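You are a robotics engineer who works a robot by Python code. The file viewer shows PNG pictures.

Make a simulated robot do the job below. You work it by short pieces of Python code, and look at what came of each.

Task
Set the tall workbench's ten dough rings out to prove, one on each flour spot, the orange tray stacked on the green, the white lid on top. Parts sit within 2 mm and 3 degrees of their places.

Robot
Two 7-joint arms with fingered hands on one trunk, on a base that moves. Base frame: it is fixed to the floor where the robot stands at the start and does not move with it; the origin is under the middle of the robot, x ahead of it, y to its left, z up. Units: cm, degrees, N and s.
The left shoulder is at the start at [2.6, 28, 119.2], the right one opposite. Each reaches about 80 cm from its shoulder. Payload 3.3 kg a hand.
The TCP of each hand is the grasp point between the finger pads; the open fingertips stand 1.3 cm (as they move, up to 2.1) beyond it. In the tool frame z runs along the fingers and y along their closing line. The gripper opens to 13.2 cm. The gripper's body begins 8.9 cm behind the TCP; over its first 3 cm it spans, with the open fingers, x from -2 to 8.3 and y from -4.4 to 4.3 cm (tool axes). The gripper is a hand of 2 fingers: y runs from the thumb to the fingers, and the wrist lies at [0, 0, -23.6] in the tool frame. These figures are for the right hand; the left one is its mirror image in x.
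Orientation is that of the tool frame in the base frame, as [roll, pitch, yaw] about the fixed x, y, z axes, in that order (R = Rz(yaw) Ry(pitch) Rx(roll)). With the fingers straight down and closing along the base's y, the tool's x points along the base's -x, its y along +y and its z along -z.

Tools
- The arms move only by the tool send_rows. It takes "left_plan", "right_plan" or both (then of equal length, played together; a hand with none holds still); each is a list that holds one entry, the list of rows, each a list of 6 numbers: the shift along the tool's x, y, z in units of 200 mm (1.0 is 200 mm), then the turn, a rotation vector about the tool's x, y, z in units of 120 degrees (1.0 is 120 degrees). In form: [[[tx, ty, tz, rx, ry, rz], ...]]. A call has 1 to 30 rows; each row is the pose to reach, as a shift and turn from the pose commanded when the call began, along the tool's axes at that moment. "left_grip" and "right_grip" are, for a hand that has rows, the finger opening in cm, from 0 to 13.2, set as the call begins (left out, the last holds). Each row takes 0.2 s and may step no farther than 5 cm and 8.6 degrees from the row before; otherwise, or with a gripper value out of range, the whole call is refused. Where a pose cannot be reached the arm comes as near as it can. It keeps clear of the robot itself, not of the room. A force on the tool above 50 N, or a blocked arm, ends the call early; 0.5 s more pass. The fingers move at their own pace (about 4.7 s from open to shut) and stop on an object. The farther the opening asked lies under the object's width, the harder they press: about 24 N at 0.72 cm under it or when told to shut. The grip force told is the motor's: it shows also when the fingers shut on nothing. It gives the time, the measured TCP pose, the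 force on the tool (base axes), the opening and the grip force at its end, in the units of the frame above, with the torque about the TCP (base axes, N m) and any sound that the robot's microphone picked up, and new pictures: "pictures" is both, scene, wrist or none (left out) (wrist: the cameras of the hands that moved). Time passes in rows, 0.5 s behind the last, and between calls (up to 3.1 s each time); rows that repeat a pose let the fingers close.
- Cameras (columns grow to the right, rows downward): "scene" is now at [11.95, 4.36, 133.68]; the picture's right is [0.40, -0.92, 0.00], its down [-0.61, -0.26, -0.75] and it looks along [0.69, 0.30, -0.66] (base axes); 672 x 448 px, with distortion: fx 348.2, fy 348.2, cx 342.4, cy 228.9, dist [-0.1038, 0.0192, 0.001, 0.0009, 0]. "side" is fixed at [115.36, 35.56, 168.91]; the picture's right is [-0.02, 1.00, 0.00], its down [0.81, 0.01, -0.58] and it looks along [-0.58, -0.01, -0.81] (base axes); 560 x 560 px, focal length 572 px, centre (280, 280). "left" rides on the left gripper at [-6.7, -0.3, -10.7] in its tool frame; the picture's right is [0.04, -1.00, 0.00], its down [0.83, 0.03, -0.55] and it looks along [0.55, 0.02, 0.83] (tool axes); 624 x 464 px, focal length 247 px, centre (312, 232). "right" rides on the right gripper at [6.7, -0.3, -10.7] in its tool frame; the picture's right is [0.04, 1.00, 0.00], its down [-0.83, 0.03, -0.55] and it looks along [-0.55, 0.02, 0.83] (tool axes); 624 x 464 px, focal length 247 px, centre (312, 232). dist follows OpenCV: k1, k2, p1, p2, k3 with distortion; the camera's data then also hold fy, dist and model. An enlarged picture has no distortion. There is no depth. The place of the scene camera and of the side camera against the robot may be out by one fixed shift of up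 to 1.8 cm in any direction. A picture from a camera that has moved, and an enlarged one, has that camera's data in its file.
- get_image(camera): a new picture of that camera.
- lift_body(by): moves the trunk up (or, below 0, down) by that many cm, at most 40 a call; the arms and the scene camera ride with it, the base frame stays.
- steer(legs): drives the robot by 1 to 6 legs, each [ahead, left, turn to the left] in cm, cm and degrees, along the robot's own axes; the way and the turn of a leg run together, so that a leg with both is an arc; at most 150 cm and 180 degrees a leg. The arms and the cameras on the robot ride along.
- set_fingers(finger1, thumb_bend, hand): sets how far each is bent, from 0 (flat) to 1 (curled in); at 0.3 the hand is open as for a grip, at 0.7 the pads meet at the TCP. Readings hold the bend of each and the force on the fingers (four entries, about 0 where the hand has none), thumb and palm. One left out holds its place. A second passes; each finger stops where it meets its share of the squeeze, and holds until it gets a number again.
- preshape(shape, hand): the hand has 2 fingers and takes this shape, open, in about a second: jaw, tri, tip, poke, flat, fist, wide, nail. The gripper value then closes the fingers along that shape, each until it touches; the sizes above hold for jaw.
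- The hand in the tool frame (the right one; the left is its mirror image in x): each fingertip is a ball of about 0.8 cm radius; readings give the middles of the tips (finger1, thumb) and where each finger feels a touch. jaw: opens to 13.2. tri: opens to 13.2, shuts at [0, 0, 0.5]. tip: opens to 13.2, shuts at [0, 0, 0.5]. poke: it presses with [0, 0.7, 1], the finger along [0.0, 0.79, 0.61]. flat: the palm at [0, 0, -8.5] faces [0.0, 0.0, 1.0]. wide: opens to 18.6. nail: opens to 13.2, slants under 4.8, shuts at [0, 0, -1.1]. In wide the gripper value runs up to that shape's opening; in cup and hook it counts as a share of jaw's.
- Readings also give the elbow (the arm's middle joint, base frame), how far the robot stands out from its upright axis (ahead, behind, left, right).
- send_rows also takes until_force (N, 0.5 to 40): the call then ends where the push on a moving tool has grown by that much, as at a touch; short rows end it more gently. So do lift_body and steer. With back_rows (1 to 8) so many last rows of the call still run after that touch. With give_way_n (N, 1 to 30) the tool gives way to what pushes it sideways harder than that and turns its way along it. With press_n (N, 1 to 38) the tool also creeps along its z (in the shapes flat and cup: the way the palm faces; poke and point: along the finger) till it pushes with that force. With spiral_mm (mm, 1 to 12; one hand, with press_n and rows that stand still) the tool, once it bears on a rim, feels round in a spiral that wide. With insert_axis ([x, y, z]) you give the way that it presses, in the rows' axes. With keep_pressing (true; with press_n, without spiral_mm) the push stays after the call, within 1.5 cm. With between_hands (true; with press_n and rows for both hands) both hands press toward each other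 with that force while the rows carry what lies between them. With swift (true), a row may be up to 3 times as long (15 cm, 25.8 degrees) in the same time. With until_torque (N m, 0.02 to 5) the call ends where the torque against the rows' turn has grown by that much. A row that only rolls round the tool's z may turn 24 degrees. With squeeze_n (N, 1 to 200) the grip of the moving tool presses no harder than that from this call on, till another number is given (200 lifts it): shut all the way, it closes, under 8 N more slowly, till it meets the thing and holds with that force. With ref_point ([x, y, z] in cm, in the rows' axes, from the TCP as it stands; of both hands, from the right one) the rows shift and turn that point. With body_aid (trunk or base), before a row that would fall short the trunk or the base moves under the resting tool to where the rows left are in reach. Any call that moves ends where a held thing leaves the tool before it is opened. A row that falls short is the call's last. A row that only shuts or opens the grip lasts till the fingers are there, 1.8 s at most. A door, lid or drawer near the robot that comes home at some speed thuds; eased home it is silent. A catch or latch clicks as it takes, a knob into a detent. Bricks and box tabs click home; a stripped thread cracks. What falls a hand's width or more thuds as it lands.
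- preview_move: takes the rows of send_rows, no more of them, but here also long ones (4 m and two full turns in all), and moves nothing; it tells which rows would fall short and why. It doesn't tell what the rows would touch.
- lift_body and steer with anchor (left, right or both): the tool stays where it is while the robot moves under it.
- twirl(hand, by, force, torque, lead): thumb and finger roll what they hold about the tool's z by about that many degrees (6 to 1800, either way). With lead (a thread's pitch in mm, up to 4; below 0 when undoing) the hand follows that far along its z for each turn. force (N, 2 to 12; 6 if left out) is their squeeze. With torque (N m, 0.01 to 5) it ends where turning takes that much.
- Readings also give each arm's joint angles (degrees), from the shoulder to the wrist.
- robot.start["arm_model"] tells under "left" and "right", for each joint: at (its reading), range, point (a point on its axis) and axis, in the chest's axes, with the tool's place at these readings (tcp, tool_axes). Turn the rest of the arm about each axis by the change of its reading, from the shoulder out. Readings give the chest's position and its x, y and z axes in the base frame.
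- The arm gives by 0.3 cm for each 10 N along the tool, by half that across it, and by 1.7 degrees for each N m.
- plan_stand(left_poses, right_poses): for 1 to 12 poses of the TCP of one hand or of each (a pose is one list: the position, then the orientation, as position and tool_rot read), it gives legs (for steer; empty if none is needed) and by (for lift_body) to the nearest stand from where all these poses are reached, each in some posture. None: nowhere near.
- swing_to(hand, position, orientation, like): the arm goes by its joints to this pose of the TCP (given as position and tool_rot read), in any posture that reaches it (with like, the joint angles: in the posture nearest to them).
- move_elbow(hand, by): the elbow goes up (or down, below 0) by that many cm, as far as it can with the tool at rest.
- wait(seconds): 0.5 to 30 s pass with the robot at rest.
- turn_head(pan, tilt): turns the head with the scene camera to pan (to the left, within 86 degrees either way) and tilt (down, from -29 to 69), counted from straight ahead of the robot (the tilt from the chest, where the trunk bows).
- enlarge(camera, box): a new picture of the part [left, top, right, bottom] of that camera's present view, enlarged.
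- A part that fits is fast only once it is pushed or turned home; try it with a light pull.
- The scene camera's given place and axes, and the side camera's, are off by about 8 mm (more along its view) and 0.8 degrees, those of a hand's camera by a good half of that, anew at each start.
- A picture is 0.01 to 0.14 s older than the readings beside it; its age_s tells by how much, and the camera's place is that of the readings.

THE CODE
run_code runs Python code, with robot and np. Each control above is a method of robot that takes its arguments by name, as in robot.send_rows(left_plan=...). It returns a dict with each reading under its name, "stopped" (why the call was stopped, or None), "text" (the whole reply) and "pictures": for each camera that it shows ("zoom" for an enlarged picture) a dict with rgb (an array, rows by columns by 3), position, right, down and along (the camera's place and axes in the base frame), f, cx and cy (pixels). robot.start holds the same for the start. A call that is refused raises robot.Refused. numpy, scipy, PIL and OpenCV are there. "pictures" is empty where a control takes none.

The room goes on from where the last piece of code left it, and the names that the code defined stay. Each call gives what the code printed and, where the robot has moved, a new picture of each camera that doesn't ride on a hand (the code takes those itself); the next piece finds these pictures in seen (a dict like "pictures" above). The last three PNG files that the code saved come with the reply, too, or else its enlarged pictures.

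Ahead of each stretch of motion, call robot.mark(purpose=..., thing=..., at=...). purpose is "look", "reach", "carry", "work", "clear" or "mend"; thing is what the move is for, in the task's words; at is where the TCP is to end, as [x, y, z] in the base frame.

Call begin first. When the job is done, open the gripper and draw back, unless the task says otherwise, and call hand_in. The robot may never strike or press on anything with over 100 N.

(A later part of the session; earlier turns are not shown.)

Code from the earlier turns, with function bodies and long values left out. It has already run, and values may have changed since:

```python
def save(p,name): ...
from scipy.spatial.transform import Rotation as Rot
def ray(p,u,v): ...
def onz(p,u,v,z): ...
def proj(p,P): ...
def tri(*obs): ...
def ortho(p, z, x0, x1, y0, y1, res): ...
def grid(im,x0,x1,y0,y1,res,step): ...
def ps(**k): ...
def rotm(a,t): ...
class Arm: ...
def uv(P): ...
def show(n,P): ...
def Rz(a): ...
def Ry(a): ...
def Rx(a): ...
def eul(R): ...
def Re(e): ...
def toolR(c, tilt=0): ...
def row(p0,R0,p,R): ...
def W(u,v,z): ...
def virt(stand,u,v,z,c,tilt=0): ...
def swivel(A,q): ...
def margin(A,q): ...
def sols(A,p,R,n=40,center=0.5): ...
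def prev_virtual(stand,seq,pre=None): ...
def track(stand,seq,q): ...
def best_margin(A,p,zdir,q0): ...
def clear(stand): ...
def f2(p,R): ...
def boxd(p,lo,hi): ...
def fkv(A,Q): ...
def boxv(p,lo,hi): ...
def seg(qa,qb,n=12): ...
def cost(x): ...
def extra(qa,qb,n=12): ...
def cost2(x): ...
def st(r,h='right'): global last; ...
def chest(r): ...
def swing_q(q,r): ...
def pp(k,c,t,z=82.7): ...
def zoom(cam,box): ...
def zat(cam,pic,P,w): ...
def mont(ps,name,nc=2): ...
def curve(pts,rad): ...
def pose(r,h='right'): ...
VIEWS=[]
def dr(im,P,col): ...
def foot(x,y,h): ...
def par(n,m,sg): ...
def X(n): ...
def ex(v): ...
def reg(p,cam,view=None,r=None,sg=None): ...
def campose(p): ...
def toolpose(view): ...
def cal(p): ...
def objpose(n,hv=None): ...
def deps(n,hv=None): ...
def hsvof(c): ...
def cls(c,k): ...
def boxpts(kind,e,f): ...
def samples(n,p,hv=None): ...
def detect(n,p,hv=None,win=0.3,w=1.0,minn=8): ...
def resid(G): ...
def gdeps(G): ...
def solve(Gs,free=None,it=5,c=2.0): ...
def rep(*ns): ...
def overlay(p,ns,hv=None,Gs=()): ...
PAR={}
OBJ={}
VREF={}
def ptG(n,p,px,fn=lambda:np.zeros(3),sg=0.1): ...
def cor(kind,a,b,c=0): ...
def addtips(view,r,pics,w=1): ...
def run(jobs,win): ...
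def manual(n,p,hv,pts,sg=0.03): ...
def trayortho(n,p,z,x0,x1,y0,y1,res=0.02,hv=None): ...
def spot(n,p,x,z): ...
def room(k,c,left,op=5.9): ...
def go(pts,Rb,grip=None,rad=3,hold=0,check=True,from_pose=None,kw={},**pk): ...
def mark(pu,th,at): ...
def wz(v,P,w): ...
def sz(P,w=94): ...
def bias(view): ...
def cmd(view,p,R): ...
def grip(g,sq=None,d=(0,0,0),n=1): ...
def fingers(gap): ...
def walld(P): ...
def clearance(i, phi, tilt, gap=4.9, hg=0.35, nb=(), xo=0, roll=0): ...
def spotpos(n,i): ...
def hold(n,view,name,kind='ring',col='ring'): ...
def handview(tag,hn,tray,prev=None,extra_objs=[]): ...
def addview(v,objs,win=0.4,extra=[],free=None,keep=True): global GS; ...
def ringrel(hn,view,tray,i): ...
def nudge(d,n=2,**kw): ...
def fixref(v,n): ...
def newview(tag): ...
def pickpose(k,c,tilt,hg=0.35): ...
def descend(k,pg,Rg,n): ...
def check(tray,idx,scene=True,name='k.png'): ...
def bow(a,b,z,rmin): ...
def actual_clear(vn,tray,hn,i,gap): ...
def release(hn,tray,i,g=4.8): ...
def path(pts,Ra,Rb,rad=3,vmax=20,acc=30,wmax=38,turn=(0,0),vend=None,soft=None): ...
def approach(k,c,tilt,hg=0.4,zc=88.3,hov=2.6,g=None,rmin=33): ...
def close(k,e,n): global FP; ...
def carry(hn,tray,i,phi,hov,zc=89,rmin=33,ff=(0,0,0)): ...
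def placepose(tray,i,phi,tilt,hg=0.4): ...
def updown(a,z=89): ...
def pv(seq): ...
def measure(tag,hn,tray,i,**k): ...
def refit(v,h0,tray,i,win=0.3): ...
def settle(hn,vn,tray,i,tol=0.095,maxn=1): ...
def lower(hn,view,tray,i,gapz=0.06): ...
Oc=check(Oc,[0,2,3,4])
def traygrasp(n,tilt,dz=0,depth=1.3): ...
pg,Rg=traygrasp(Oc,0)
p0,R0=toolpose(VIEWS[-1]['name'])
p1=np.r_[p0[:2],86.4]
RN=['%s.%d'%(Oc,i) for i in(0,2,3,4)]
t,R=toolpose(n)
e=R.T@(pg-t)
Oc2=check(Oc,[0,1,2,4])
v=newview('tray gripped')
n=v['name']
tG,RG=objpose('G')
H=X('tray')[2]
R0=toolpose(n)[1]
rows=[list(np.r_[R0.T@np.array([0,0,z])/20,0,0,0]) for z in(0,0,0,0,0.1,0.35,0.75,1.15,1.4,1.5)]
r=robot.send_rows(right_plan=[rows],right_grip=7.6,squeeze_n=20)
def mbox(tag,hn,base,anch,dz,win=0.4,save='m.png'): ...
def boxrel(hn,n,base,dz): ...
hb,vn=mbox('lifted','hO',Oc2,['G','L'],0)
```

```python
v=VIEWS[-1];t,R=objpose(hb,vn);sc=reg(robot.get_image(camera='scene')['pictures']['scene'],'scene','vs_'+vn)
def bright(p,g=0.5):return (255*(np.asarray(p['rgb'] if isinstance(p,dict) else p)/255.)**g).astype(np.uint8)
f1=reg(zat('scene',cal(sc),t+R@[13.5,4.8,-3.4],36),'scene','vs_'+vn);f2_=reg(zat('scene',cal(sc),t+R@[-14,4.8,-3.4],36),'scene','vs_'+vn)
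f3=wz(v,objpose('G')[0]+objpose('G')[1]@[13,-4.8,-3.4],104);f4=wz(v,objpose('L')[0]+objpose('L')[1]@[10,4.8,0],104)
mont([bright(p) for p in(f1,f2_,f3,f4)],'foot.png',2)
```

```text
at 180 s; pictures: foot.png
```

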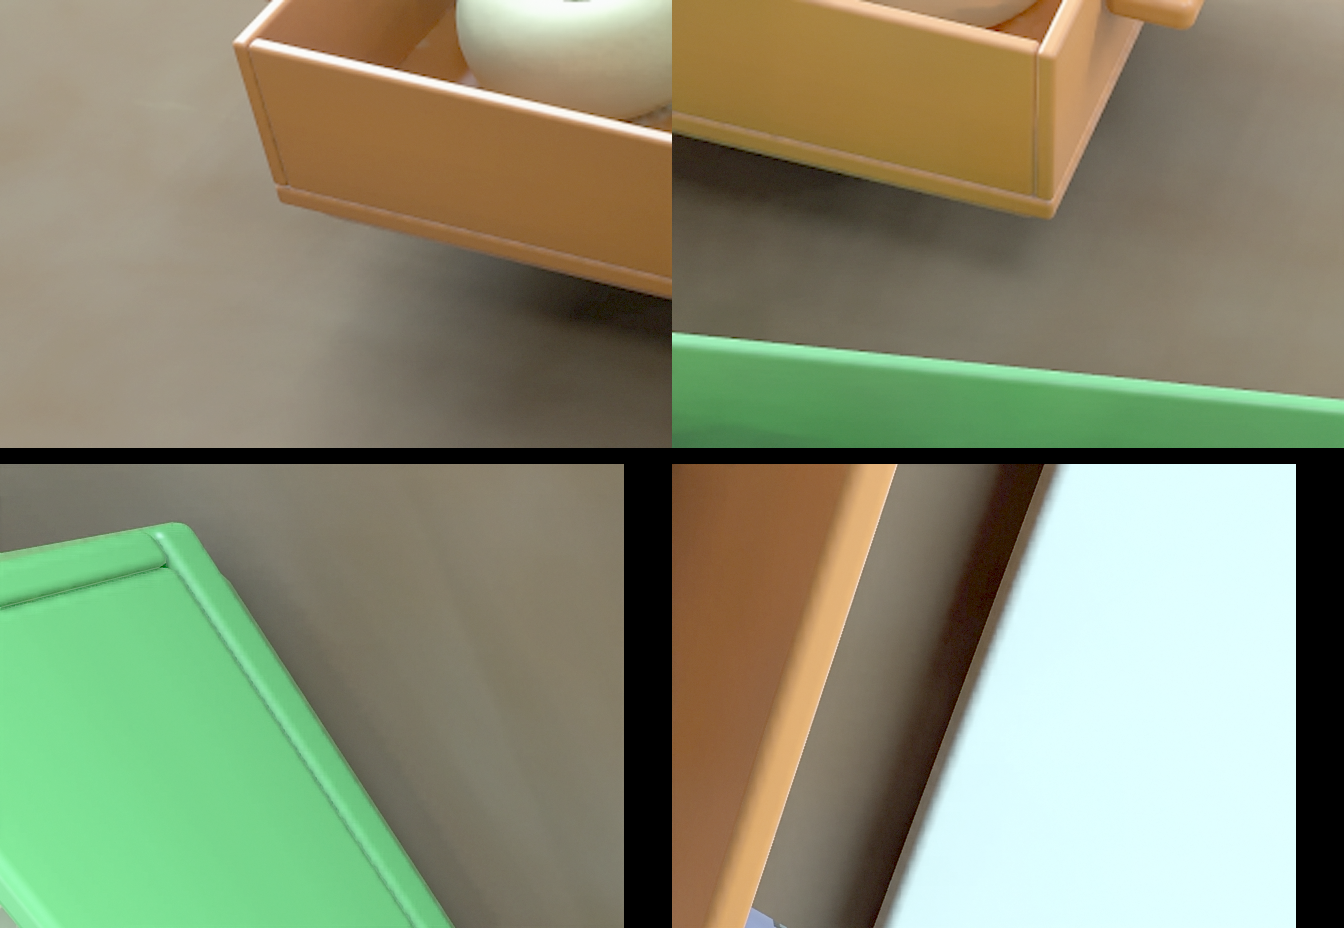

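```python
def tool_for(hn,n,tgt,Rt):
    t,R=toolpose(n);to,Ro=objpose(hn,n);D=Rt@Ro.T;return tgt-D@(to-t),D@R
tG,RG=objpose('G');pf,Rf=tool_for(hb,vn,tG+[0,0,H],RG);p0,R0=toolpose(vn);print(p0,pf)
mark('carry','orange tray',pf)
zc=pf[2]+2.5
r=go([np.r_[p0[:2],zc],np.r_[pf[:2],zc],pf+[0,0,1.15]],Rf,from_pose=(p0,R0),rad=[(2.0,3),(3,1.2)],turn=(3.5,1),vmax=9,acc=10)
hb,vn=mbox('over green',hb,'G',['G','L'],H,win=0.6)
```

```text
[64.9  60.37 84.57] [52.78 45.41 86.54]
t 185.0 stopped None | [52.98, 45.41, 87.58] [179.4, -0.2, 113.0] F [-0.3, 0.0, -3.2] gap 8.74 gf 19.8 q [105.6, -8.3, 108.3, 121.0, 68.6, 3.2, -128.6] chest [10.56, 13.62, 119.03]
   rows 19 err [ 0.2   0.   -0.11] tips [[0.05, 4.97, 0.55], [-0.03, -5.58, 0.51]] ff [19.2, 0.0, 0.0, 0.1, 19.2, 0.1]
v77 [-0.048  0.018  0.037 -0.1   -0.065  0.054] +- [0.022 0.044 0.016 0.102 0.046 0.057]
hO@v77 [ 0.076 -0.223 -0.784  0.281  0.213 -0.012] +- [0.05  0.009 0.01  0.169 0.083 0.045]
rel. place [-0.14 -0.19  1.08] angles [-0.44  0.2  -0.03]
at 185 s; pictures: scene, side, m.png, w.png
```

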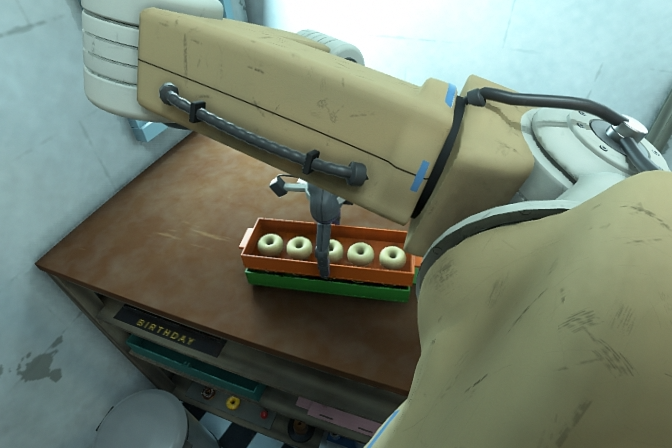

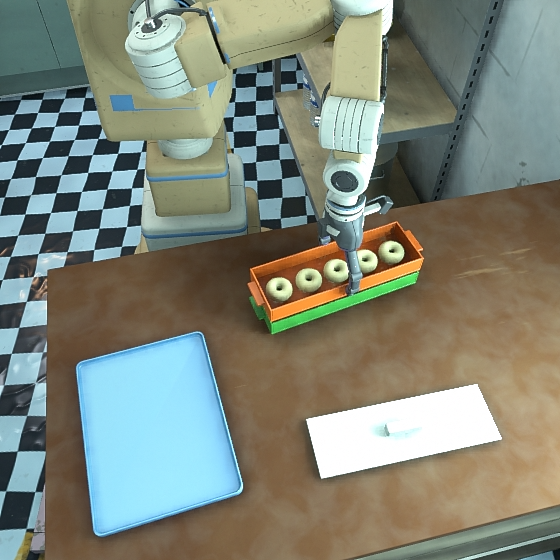

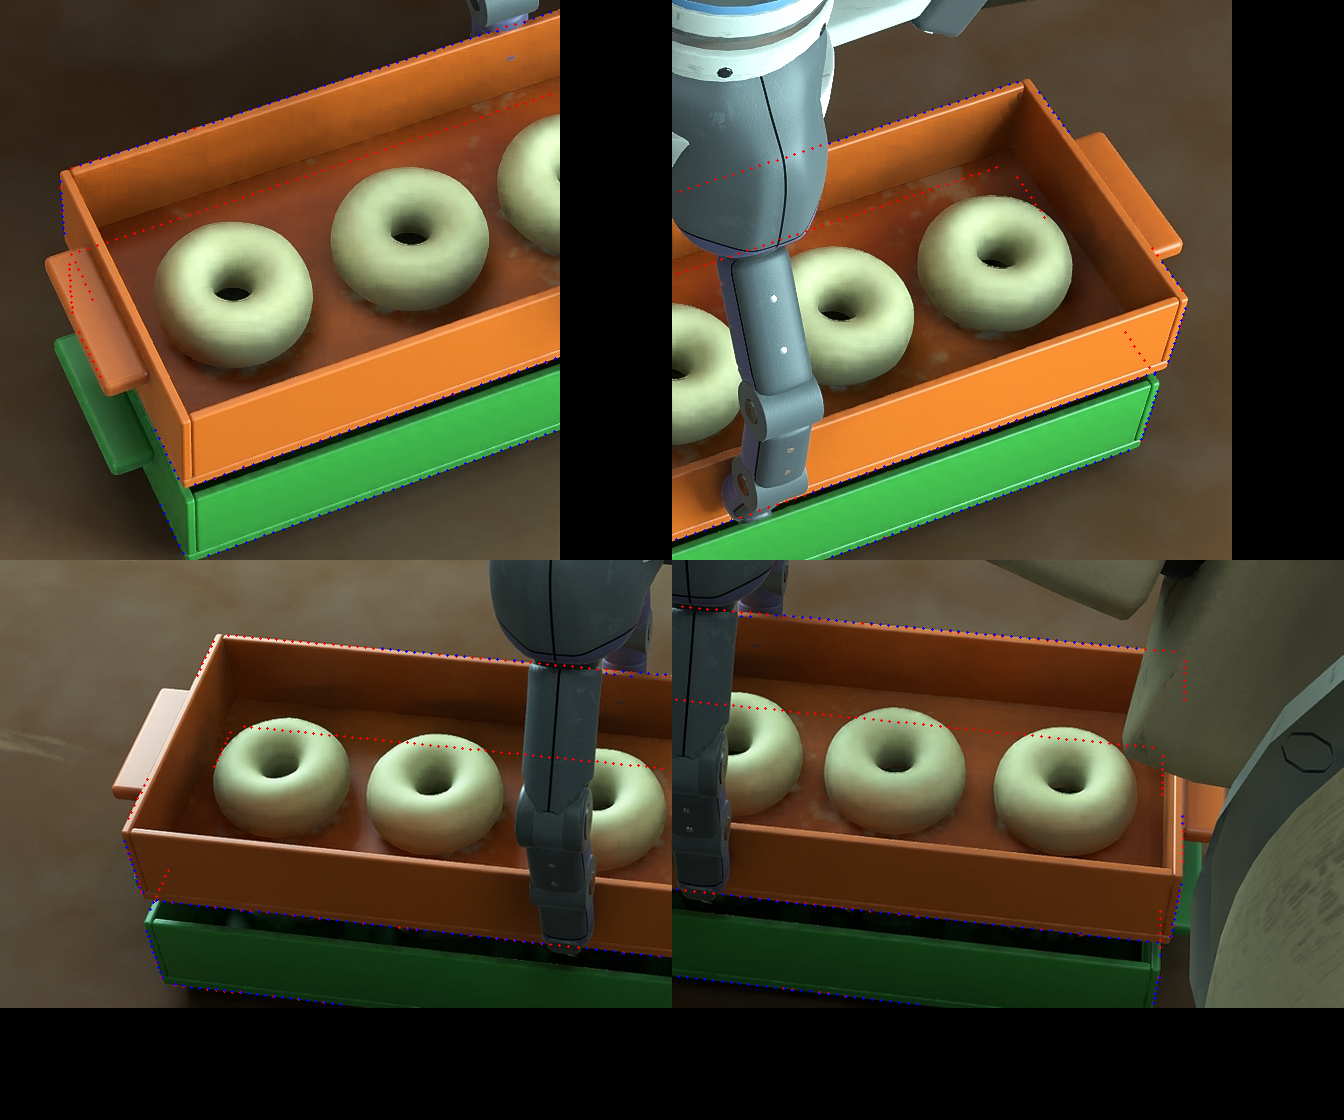

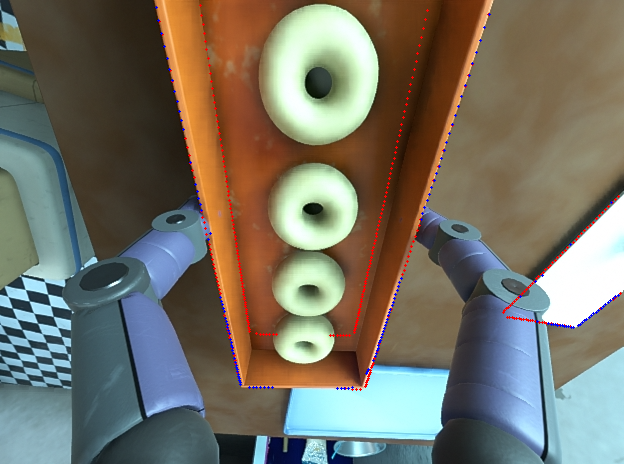

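```python
def footrel(hn,n,base,dz,depth):
    d,a=boxrel(hn,n,base,dz);return d+np.r_[(ex(a)@[0,0,-depth])[:2],0],a
def boxmove(hn,n,base,d,a,rows=3,lat_first=False,**kw):
    t,R=toolpose(n);Rb=objpose(base)[1];dl=R.T@Rb@np.array(d,float);al=R.T@Rb@np.array(a,float);dxy=R.T@Rb@np.r_[d[:2],0]
    P=[]
    for k in range(rows):
        f=(k+1)/rows;g=min(1,2*f) if lat_first else f
        P.append(list(np.r_[(dxy*g+(dl-dxy)*f)/20,al*g/120]))
    r=robot.send_rows(right_plan=[P],**kw);st(r);print('   M',r['right_moment'],'ff',r['right_finger forces'],{k:v for k,v in r.items() if 'sound' in k or 'heard' in k});return r
hb,vn=mbox('over green',hb,'G',['G','L'],H,win=0.3)
d,a=footrel(hb,vn,'G',H,3.9);print(d,a)
r=boxmove(hb,vn,'G',np.r_[-0.8*d[:2],0.72-d[2]],-a*[0.5,0.8,0.8])
hb,vn=mbox('at rim',hb,'G',['G','L'],H,win=0.3);print(footrel(hb,vn,'G',H,3.9))
```

```text
v78 [-0.044  0.015  0.043 -0.078 -0.066  0.067] +- [0.022 0.046 0.016 0.1   0.046 0.058]
hO@v78 [ 0.079 -0.224 -0.782  0.265  0.229 -0.023] +- [0.051 0.009 0.011 0.168 0.083 0.046]
rel. place [-0.14 -0.19  1.08] angles [-0.47  0.19 -0.03]
[-0.16 -0.22  1.08] [-0.47  0.19 -0.03]
t 185.9 stopped None | [52.59, 45.57, 87.18] [179.6, -0.5, 113.1] F [0.1, -0.1, -3.0] gap 8.74 gf 19.7 q [105.3, -8.5, 108.9, 121.3, 68.7, 2.2, -128.5] chest [10.55, 13.63, 119.03]
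   M [-0.02, -0.02, -0.03] ff [19.2, 0.0, 0.0, 0.1, 19.2, 0.0] {}
v79 [ 0.069 -0.002 -0.134 -0.154 -0.129  0.067] +- [0.021 0.044 0.016 0.104 0.046 0.057]
hO@v79 [ 0.084 -0.224 -0.781  0.283  0.365 -0.021] +- [0.049 0.009 0.011 0.171 0.084 0.045]
rel. place [0.04 0.13 0.73] angles [-0.31 -0.14 -0.06]
(array([0.05, 0.1 , 0.73]), array([-0.31, -0.14, -0.06]))
at 186 s; pictures: scene, side, m.png, w.png
```

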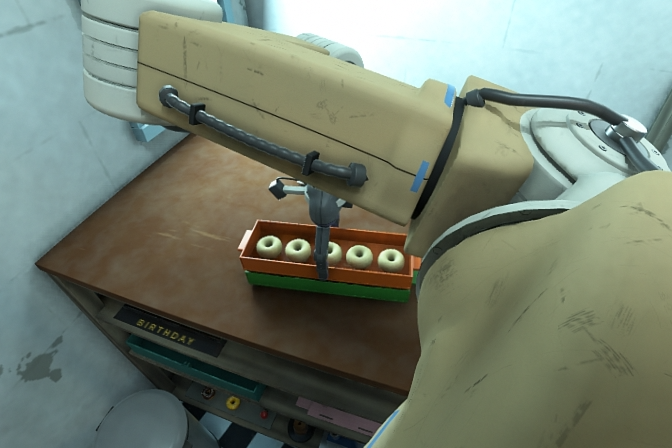

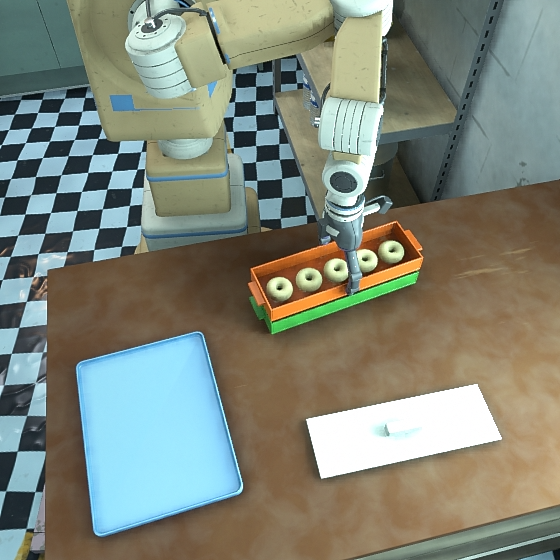

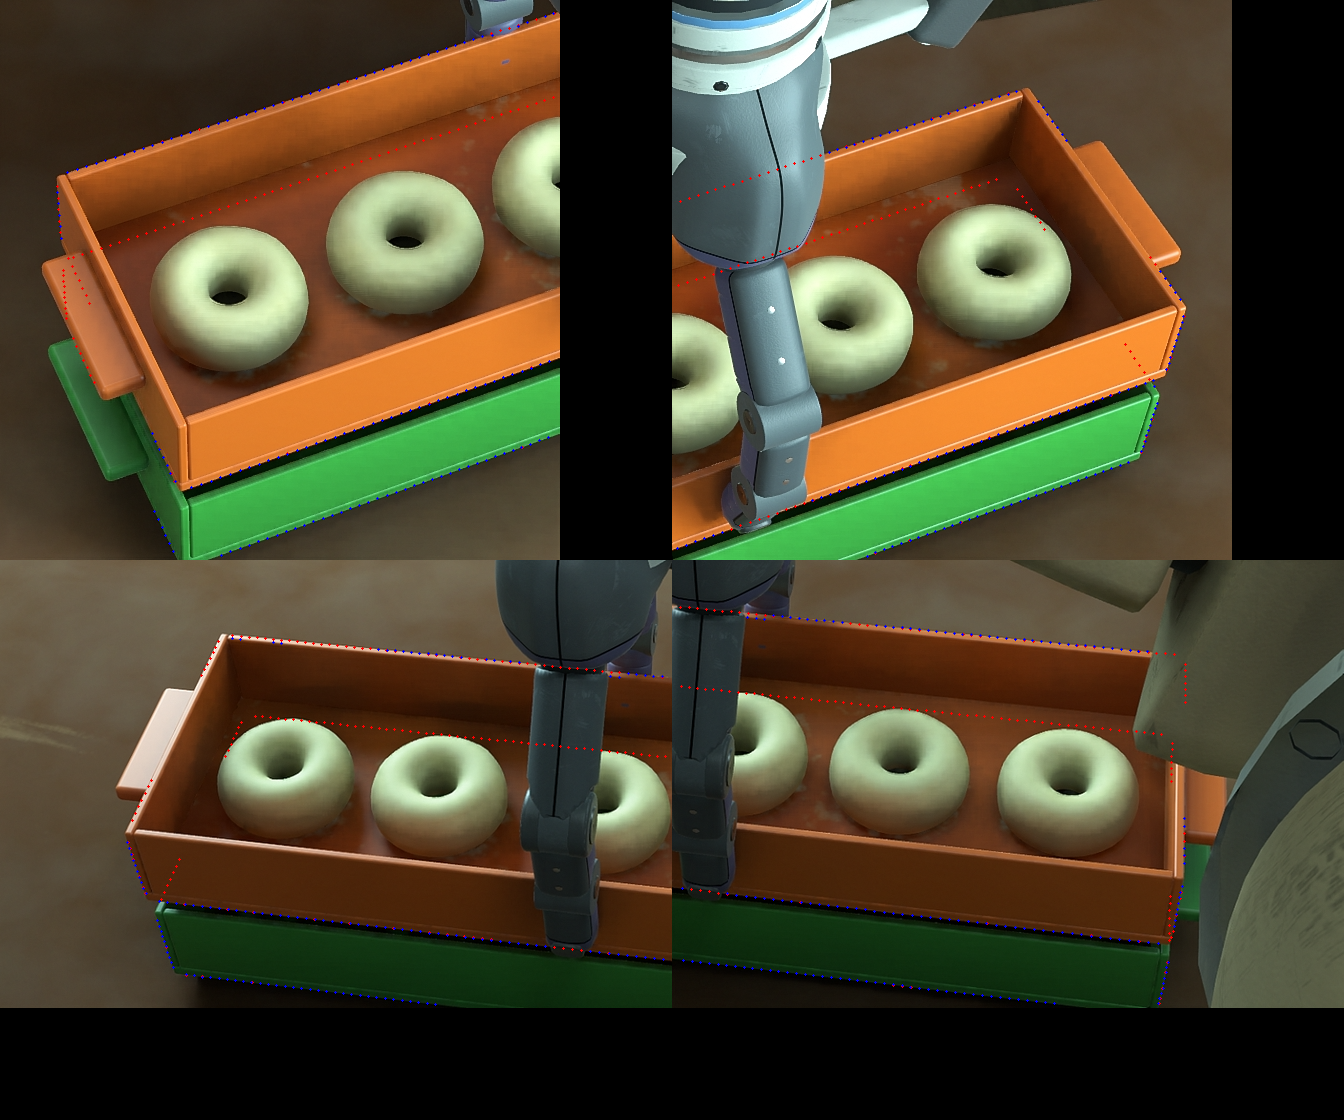

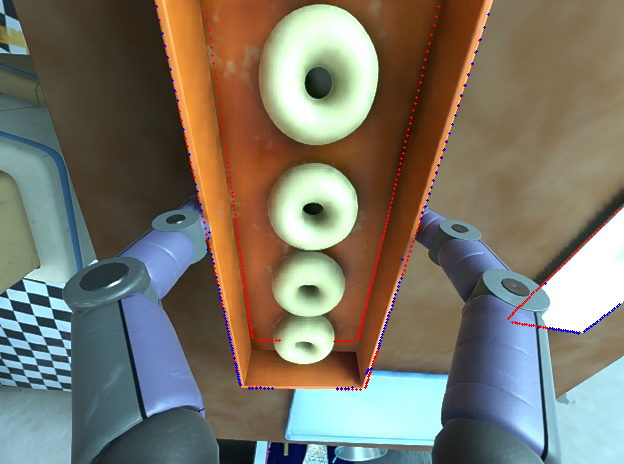

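```python
import inspect
hb,vn=mbox('hover2',hb,'G',['G'],H,0.3)
print(footrel(hb,vn,'G',H,3.9))
```

```text
v80 [ 0.078 -0.017 -0.133 -0.15  -0.1    0.062] +- [0.03  0.067 0.017 0.118 0.182 0.064]
hO@v80 [ 0.099 -0.223 -0.78   0.301  0.376 -0.018] +- [0.073 0.012 0.011 0.241 0.087 0.05 ]
rel. place [0.04 0.12 0.73] angles [-0.27 -0.14 -0.06]
(array([0.05, 0.1 , 0.73]), array([-0.27, -0.14, -0.06]))
at 186 s; pictures: m.png, w.png
```

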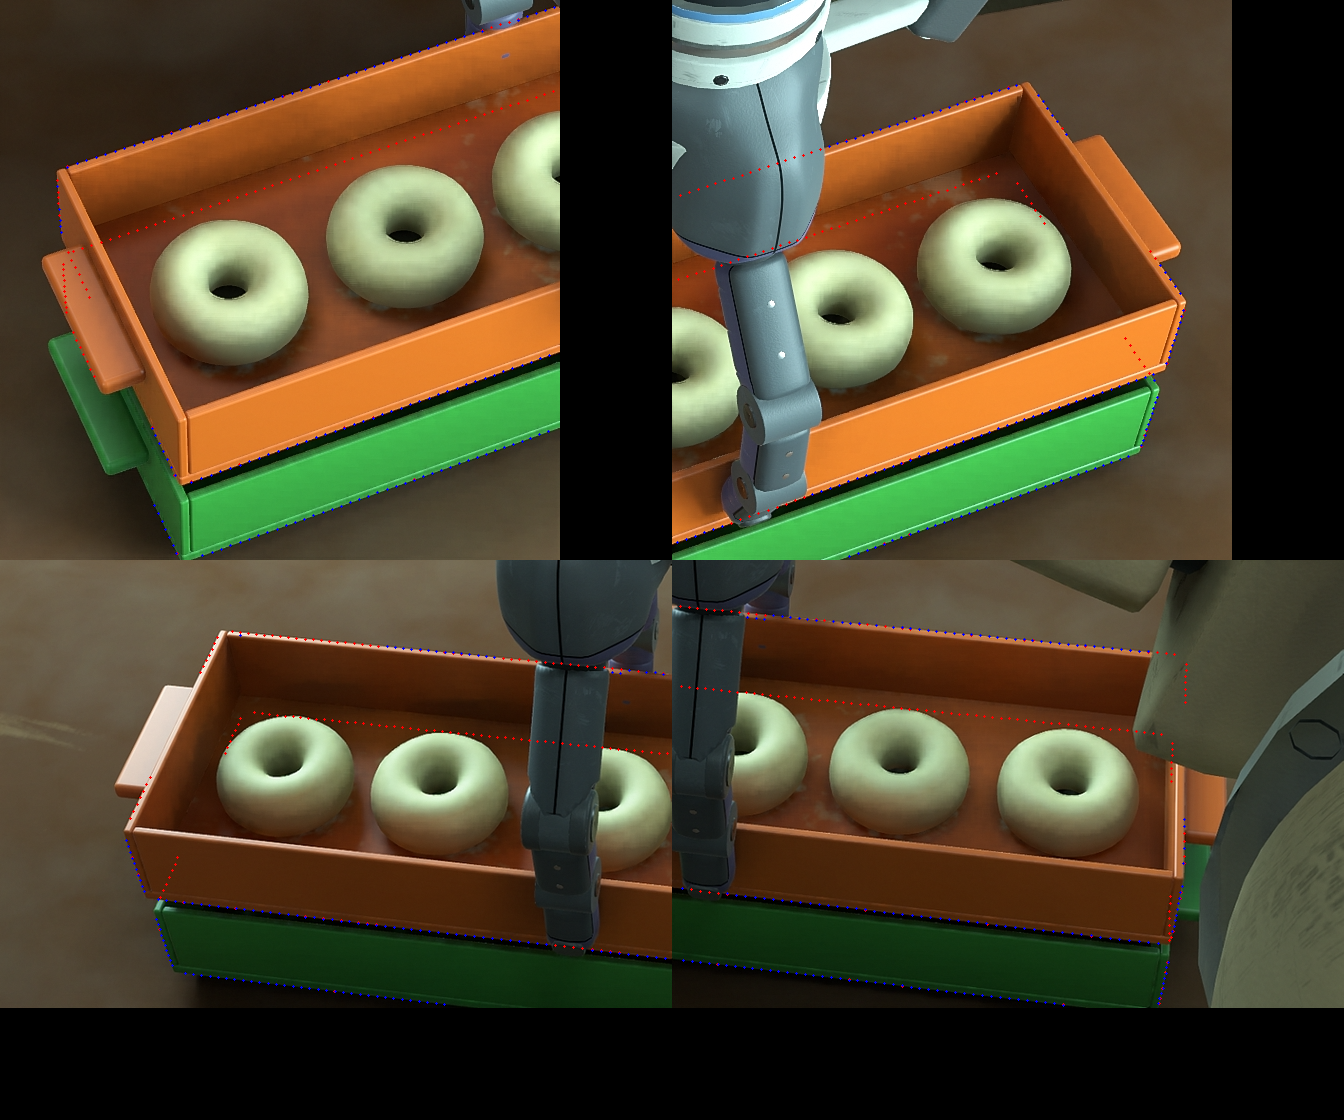

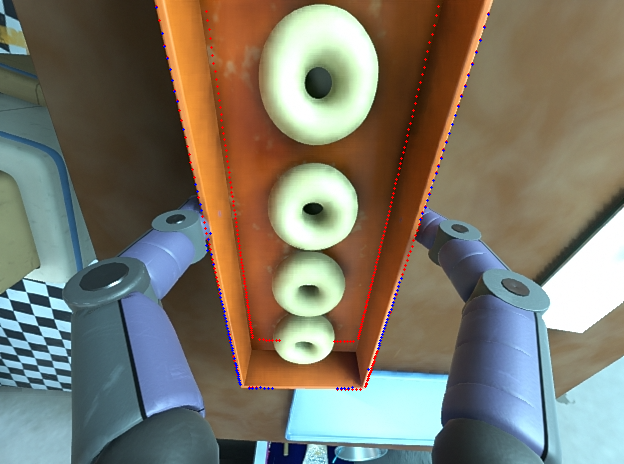

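```python
mark('carry','orange tray',[52.68,45.57,86.42])
r=boxmove(hb,vn,'G',[-0.04,-0.075,-0.82],[0.2,0.1,0.05],rows=6,lat_first=True,until_force=3.0)
print(r['stopped'])
hb,vn=mbox('seat',hb,'G',['G'],H,0.5)
print(footrel(hb,vn,'G',H,3.9))
```

```text
t 187.5 stopped None | [52.51, 45.43, 86.67] [179.6, -0.5, 113.1] F [0.5, -0.7, -3.6] gap 8.74 gf 19.8 q [104.3, -8.2, 109.5, 120.7, 68.5, 1.3, -128.1] chest [10.55, 13.62, 119.04]
   M [0.01, 0.02, 0.04] ff [19.1, 0.0, 0.1, 0.1, 19.2, 0.1] {}
None
v81 [-0.168 -0.035  0.099 -0.014 -0.049 -0.008] +- [0.032 0.073 0.016 0.118 0.183 0.063]
hO@v81 [ 0.117 -0.222 -0.786  0.311  0.152 -0.016] +- [0.079 0.012 0.011 0.247 0.085 0.048]
rel. place [0.05 0.06 0.11] angles [-0.3  -0.29 -0.07]
(array([0.07, 0.04, 0.11]), array([-0.3 , -0.29, -0.07]))
at 187 s; pictures: scene, side, m.png, w.png
```

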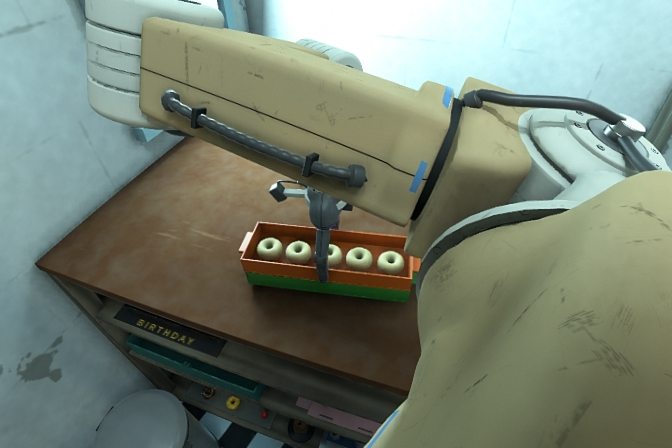

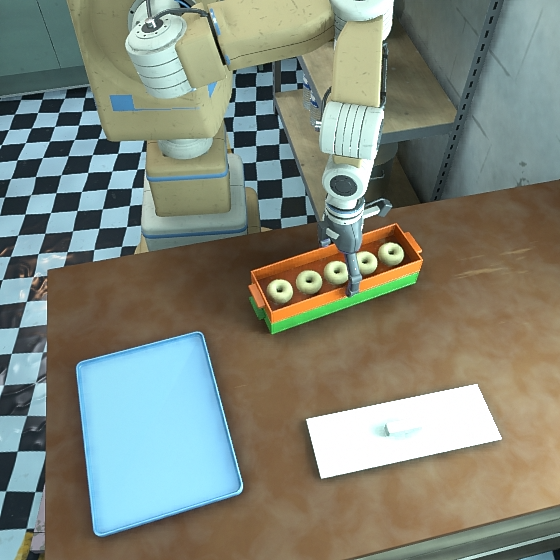

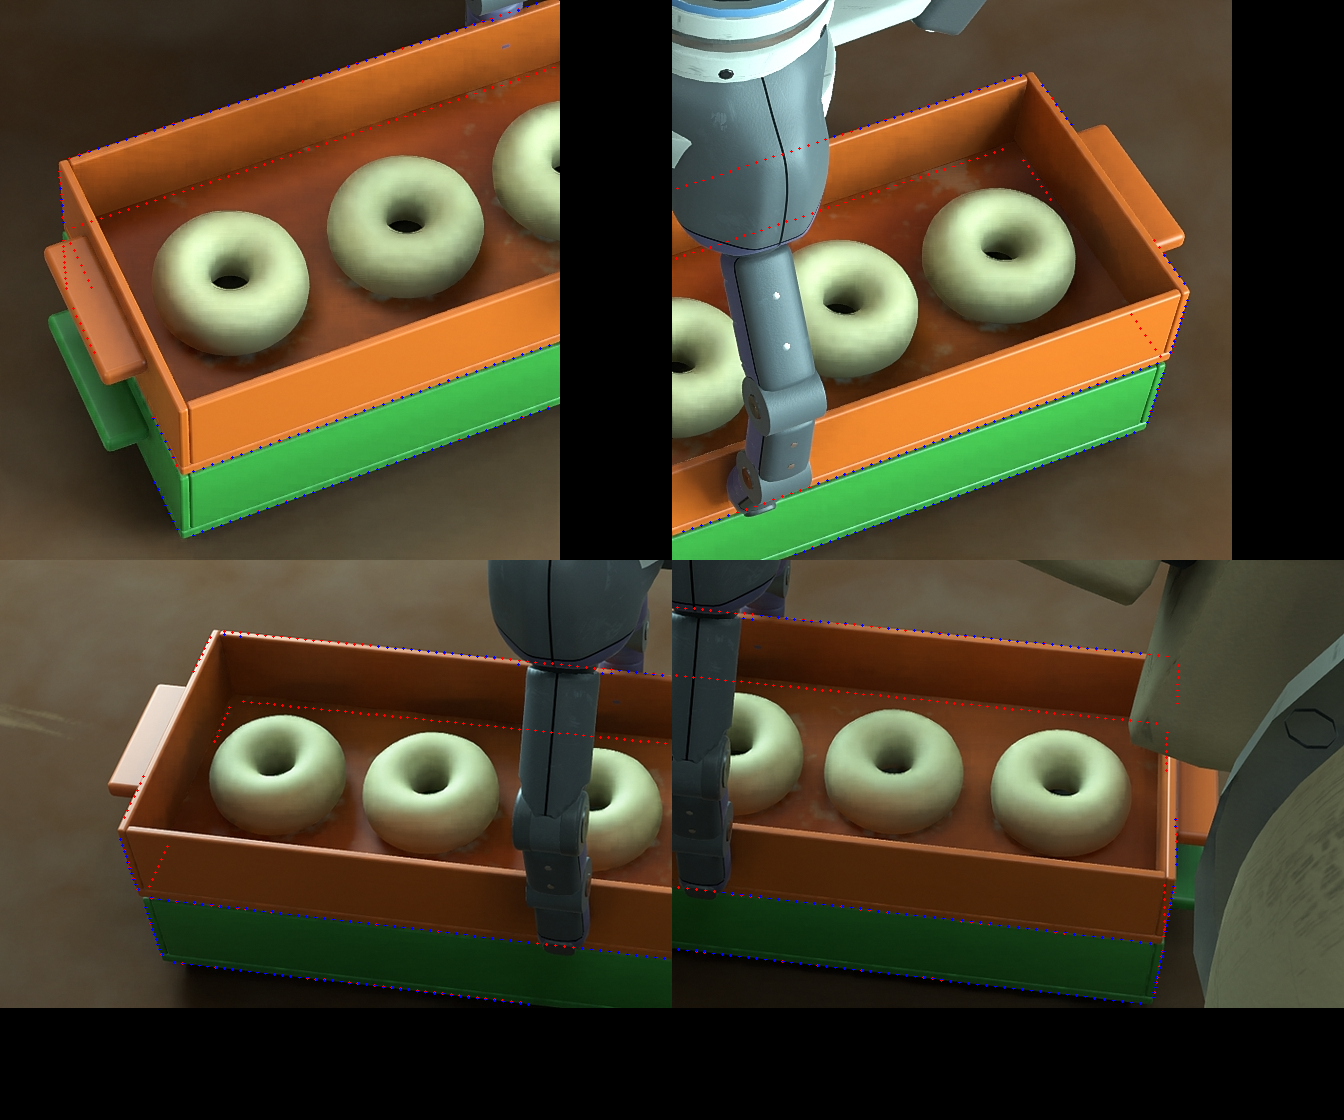

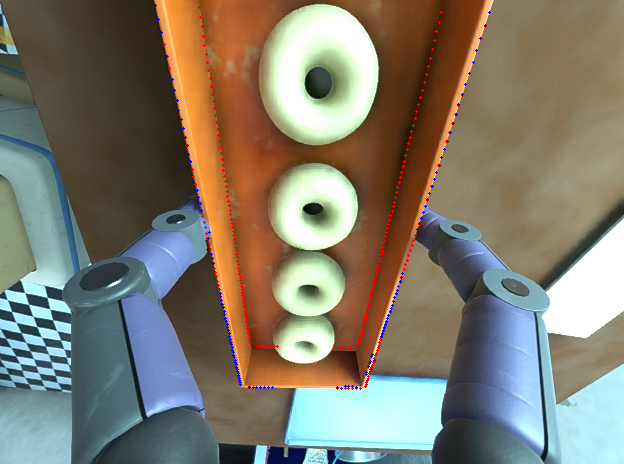

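```python
r=boxmove(hb,vn,'G',[-0.03,-0.02,-0.25],[0.15,0.15,0.03],rows=2,until_force=4.0)
print(r['stopped'])
hb,vn=mbox('seat2',hb,'G',['G'],H,0.3)
print(footrel(hb,vn,'G',H,3.9))
```

```text
t 188.7 stopped stopped in row 2 (right hand): the force on the tool changed by as much as was asked; the commanded pose now lies on the row's line, as far along as the tool got | [52.72, 45.48, 86.62] [179.8, -0.6, 113.0] F [0.1, -0.1, -2.7] gap 8.74 gf 19.7 q [104.1, -7.7, 109.5, 120.4, 68.6, 1.4, -128.2] chest [10.55, 13.62, 119.03]
   M [-0.03, 0.0, 0.03] ff [19.6, 0.0, 0.1, 0.0, 19.5, 0.0] {}
stopped in row 2 (right hand): the force on the tool changed by as much as was asked; the commanded pose now lies on the row's line, as far along as the tool got
v82 [ 0.043  0.032 -0.046 -0.051 -0.076  0.059] +- [0.032 0.073 0.016 0.117 0.184 0.063]
hO@v82 [ 0.102 -0.216 -0.79   0.326  0.423 -0.03 ] +- [0.079 0.012 0.011 0.25  0.086 0.048]
rel. place [-0.04 -0.05  0.01] angles [-0.04 -0.01 -0.1 ]
(array([-0.04, -0.05,  0.01]), array([-0.04, -0.01, -0.1 ]))
at 189 s; pictures: scene, side, m.png, w.png
```

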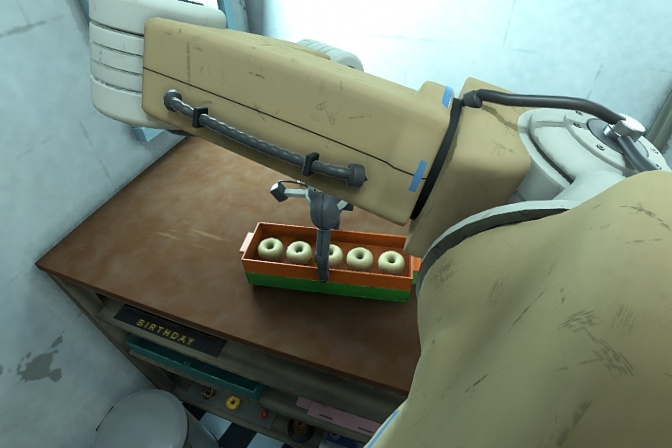

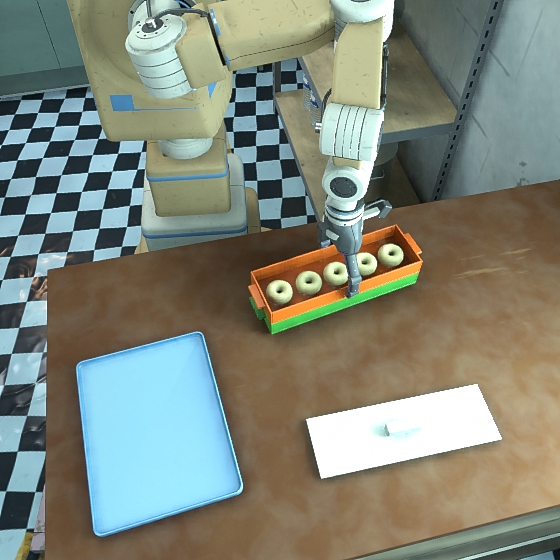

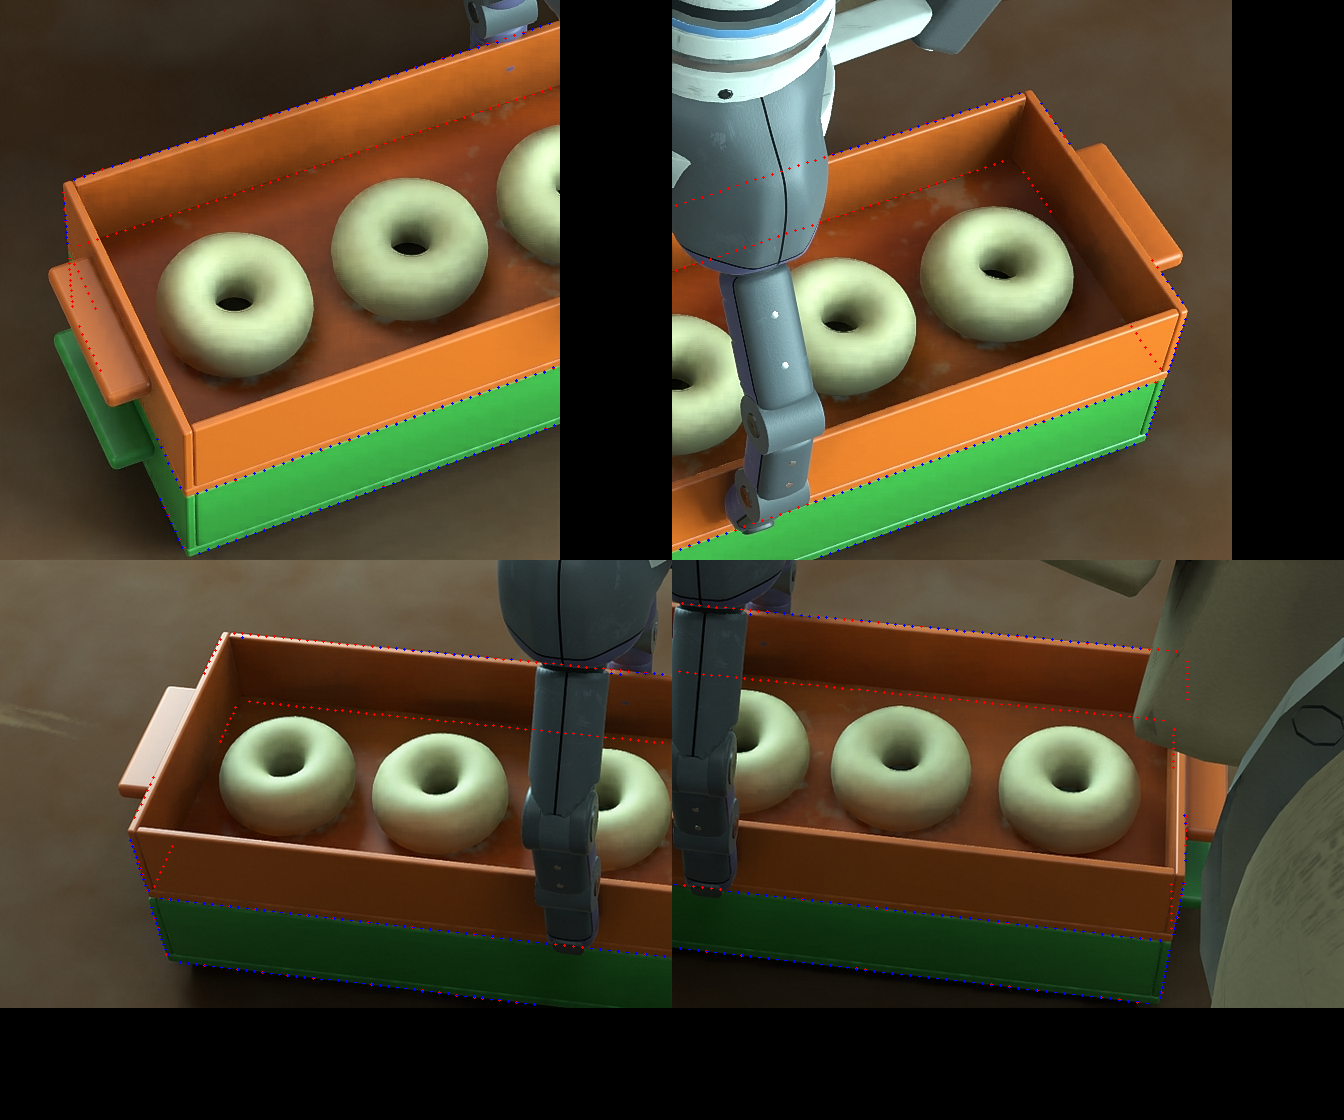

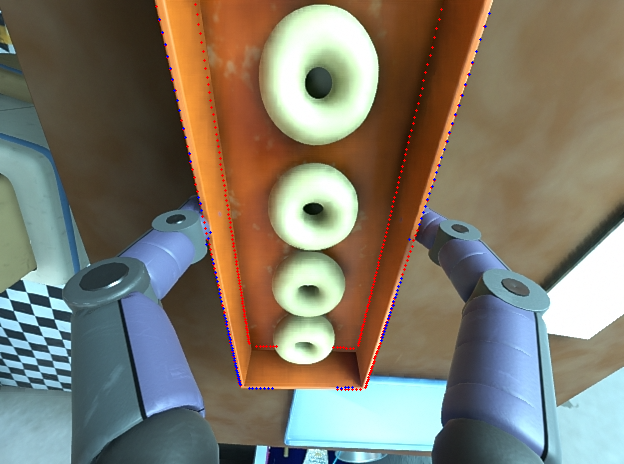

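```python
mark('clear','orange tray',[52.7,45.5,92.5])
r=grip(11.4)
hb,vn=mbox('rel',hb,'G',['G'],H,0.3)
print(footrel(hb,vn,'G',H,3.9))
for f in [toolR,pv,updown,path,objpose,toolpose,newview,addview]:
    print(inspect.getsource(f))
print(OBJ['L'],X('L'),{k:PAR[k]['x'] if 'x' in PAR[k] else X(k) for k in PAR if k in('tray','lid','knob')})
```

```text
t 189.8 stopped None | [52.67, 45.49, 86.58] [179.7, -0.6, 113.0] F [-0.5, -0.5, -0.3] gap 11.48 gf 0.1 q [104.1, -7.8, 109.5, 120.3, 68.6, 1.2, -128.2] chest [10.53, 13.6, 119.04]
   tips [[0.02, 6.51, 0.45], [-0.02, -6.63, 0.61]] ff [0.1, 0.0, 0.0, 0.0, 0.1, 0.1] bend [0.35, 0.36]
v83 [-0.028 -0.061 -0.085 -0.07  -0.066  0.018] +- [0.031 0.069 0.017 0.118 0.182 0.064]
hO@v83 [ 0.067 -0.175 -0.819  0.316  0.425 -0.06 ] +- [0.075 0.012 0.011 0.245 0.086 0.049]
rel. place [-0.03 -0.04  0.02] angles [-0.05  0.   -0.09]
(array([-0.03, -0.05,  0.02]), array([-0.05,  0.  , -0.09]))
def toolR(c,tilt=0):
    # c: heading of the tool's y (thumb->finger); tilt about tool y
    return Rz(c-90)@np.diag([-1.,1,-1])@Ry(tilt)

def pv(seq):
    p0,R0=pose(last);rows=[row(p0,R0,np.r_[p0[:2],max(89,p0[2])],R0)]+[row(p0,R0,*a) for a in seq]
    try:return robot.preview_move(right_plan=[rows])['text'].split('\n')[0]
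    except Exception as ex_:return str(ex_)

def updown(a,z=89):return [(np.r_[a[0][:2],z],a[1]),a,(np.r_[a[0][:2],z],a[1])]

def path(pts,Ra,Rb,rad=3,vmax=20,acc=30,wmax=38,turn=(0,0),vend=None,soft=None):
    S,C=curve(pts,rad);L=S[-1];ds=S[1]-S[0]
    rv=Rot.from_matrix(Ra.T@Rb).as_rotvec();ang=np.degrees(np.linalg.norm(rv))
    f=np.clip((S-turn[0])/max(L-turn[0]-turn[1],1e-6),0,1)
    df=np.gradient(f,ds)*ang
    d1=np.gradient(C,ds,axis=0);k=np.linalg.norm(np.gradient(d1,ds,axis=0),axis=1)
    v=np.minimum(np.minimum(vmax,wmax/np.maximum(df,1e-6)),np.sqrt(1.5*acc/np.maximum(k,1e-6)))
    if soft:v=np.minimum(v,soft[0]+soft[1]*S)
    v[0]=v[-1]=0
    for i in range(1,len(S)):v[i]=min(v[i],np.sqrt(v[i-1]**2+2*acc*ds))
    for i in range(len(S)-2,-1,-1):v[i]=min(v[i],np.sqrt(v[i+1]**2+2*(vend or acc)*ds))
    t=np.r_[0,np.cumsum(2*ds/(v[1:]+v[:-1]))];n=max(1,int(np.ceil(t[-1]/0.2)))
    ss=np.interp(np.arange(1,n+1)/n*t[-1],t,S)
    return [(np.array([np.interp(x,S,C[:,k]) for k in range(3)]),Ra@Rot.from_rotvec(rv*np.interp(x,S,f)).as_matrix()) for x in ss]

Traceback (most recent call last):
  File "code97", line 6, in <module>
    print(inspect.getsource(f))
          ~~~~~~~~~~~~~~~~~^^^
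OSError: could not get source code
at 190 s; pictures: scene, side, m.png, w.png
```

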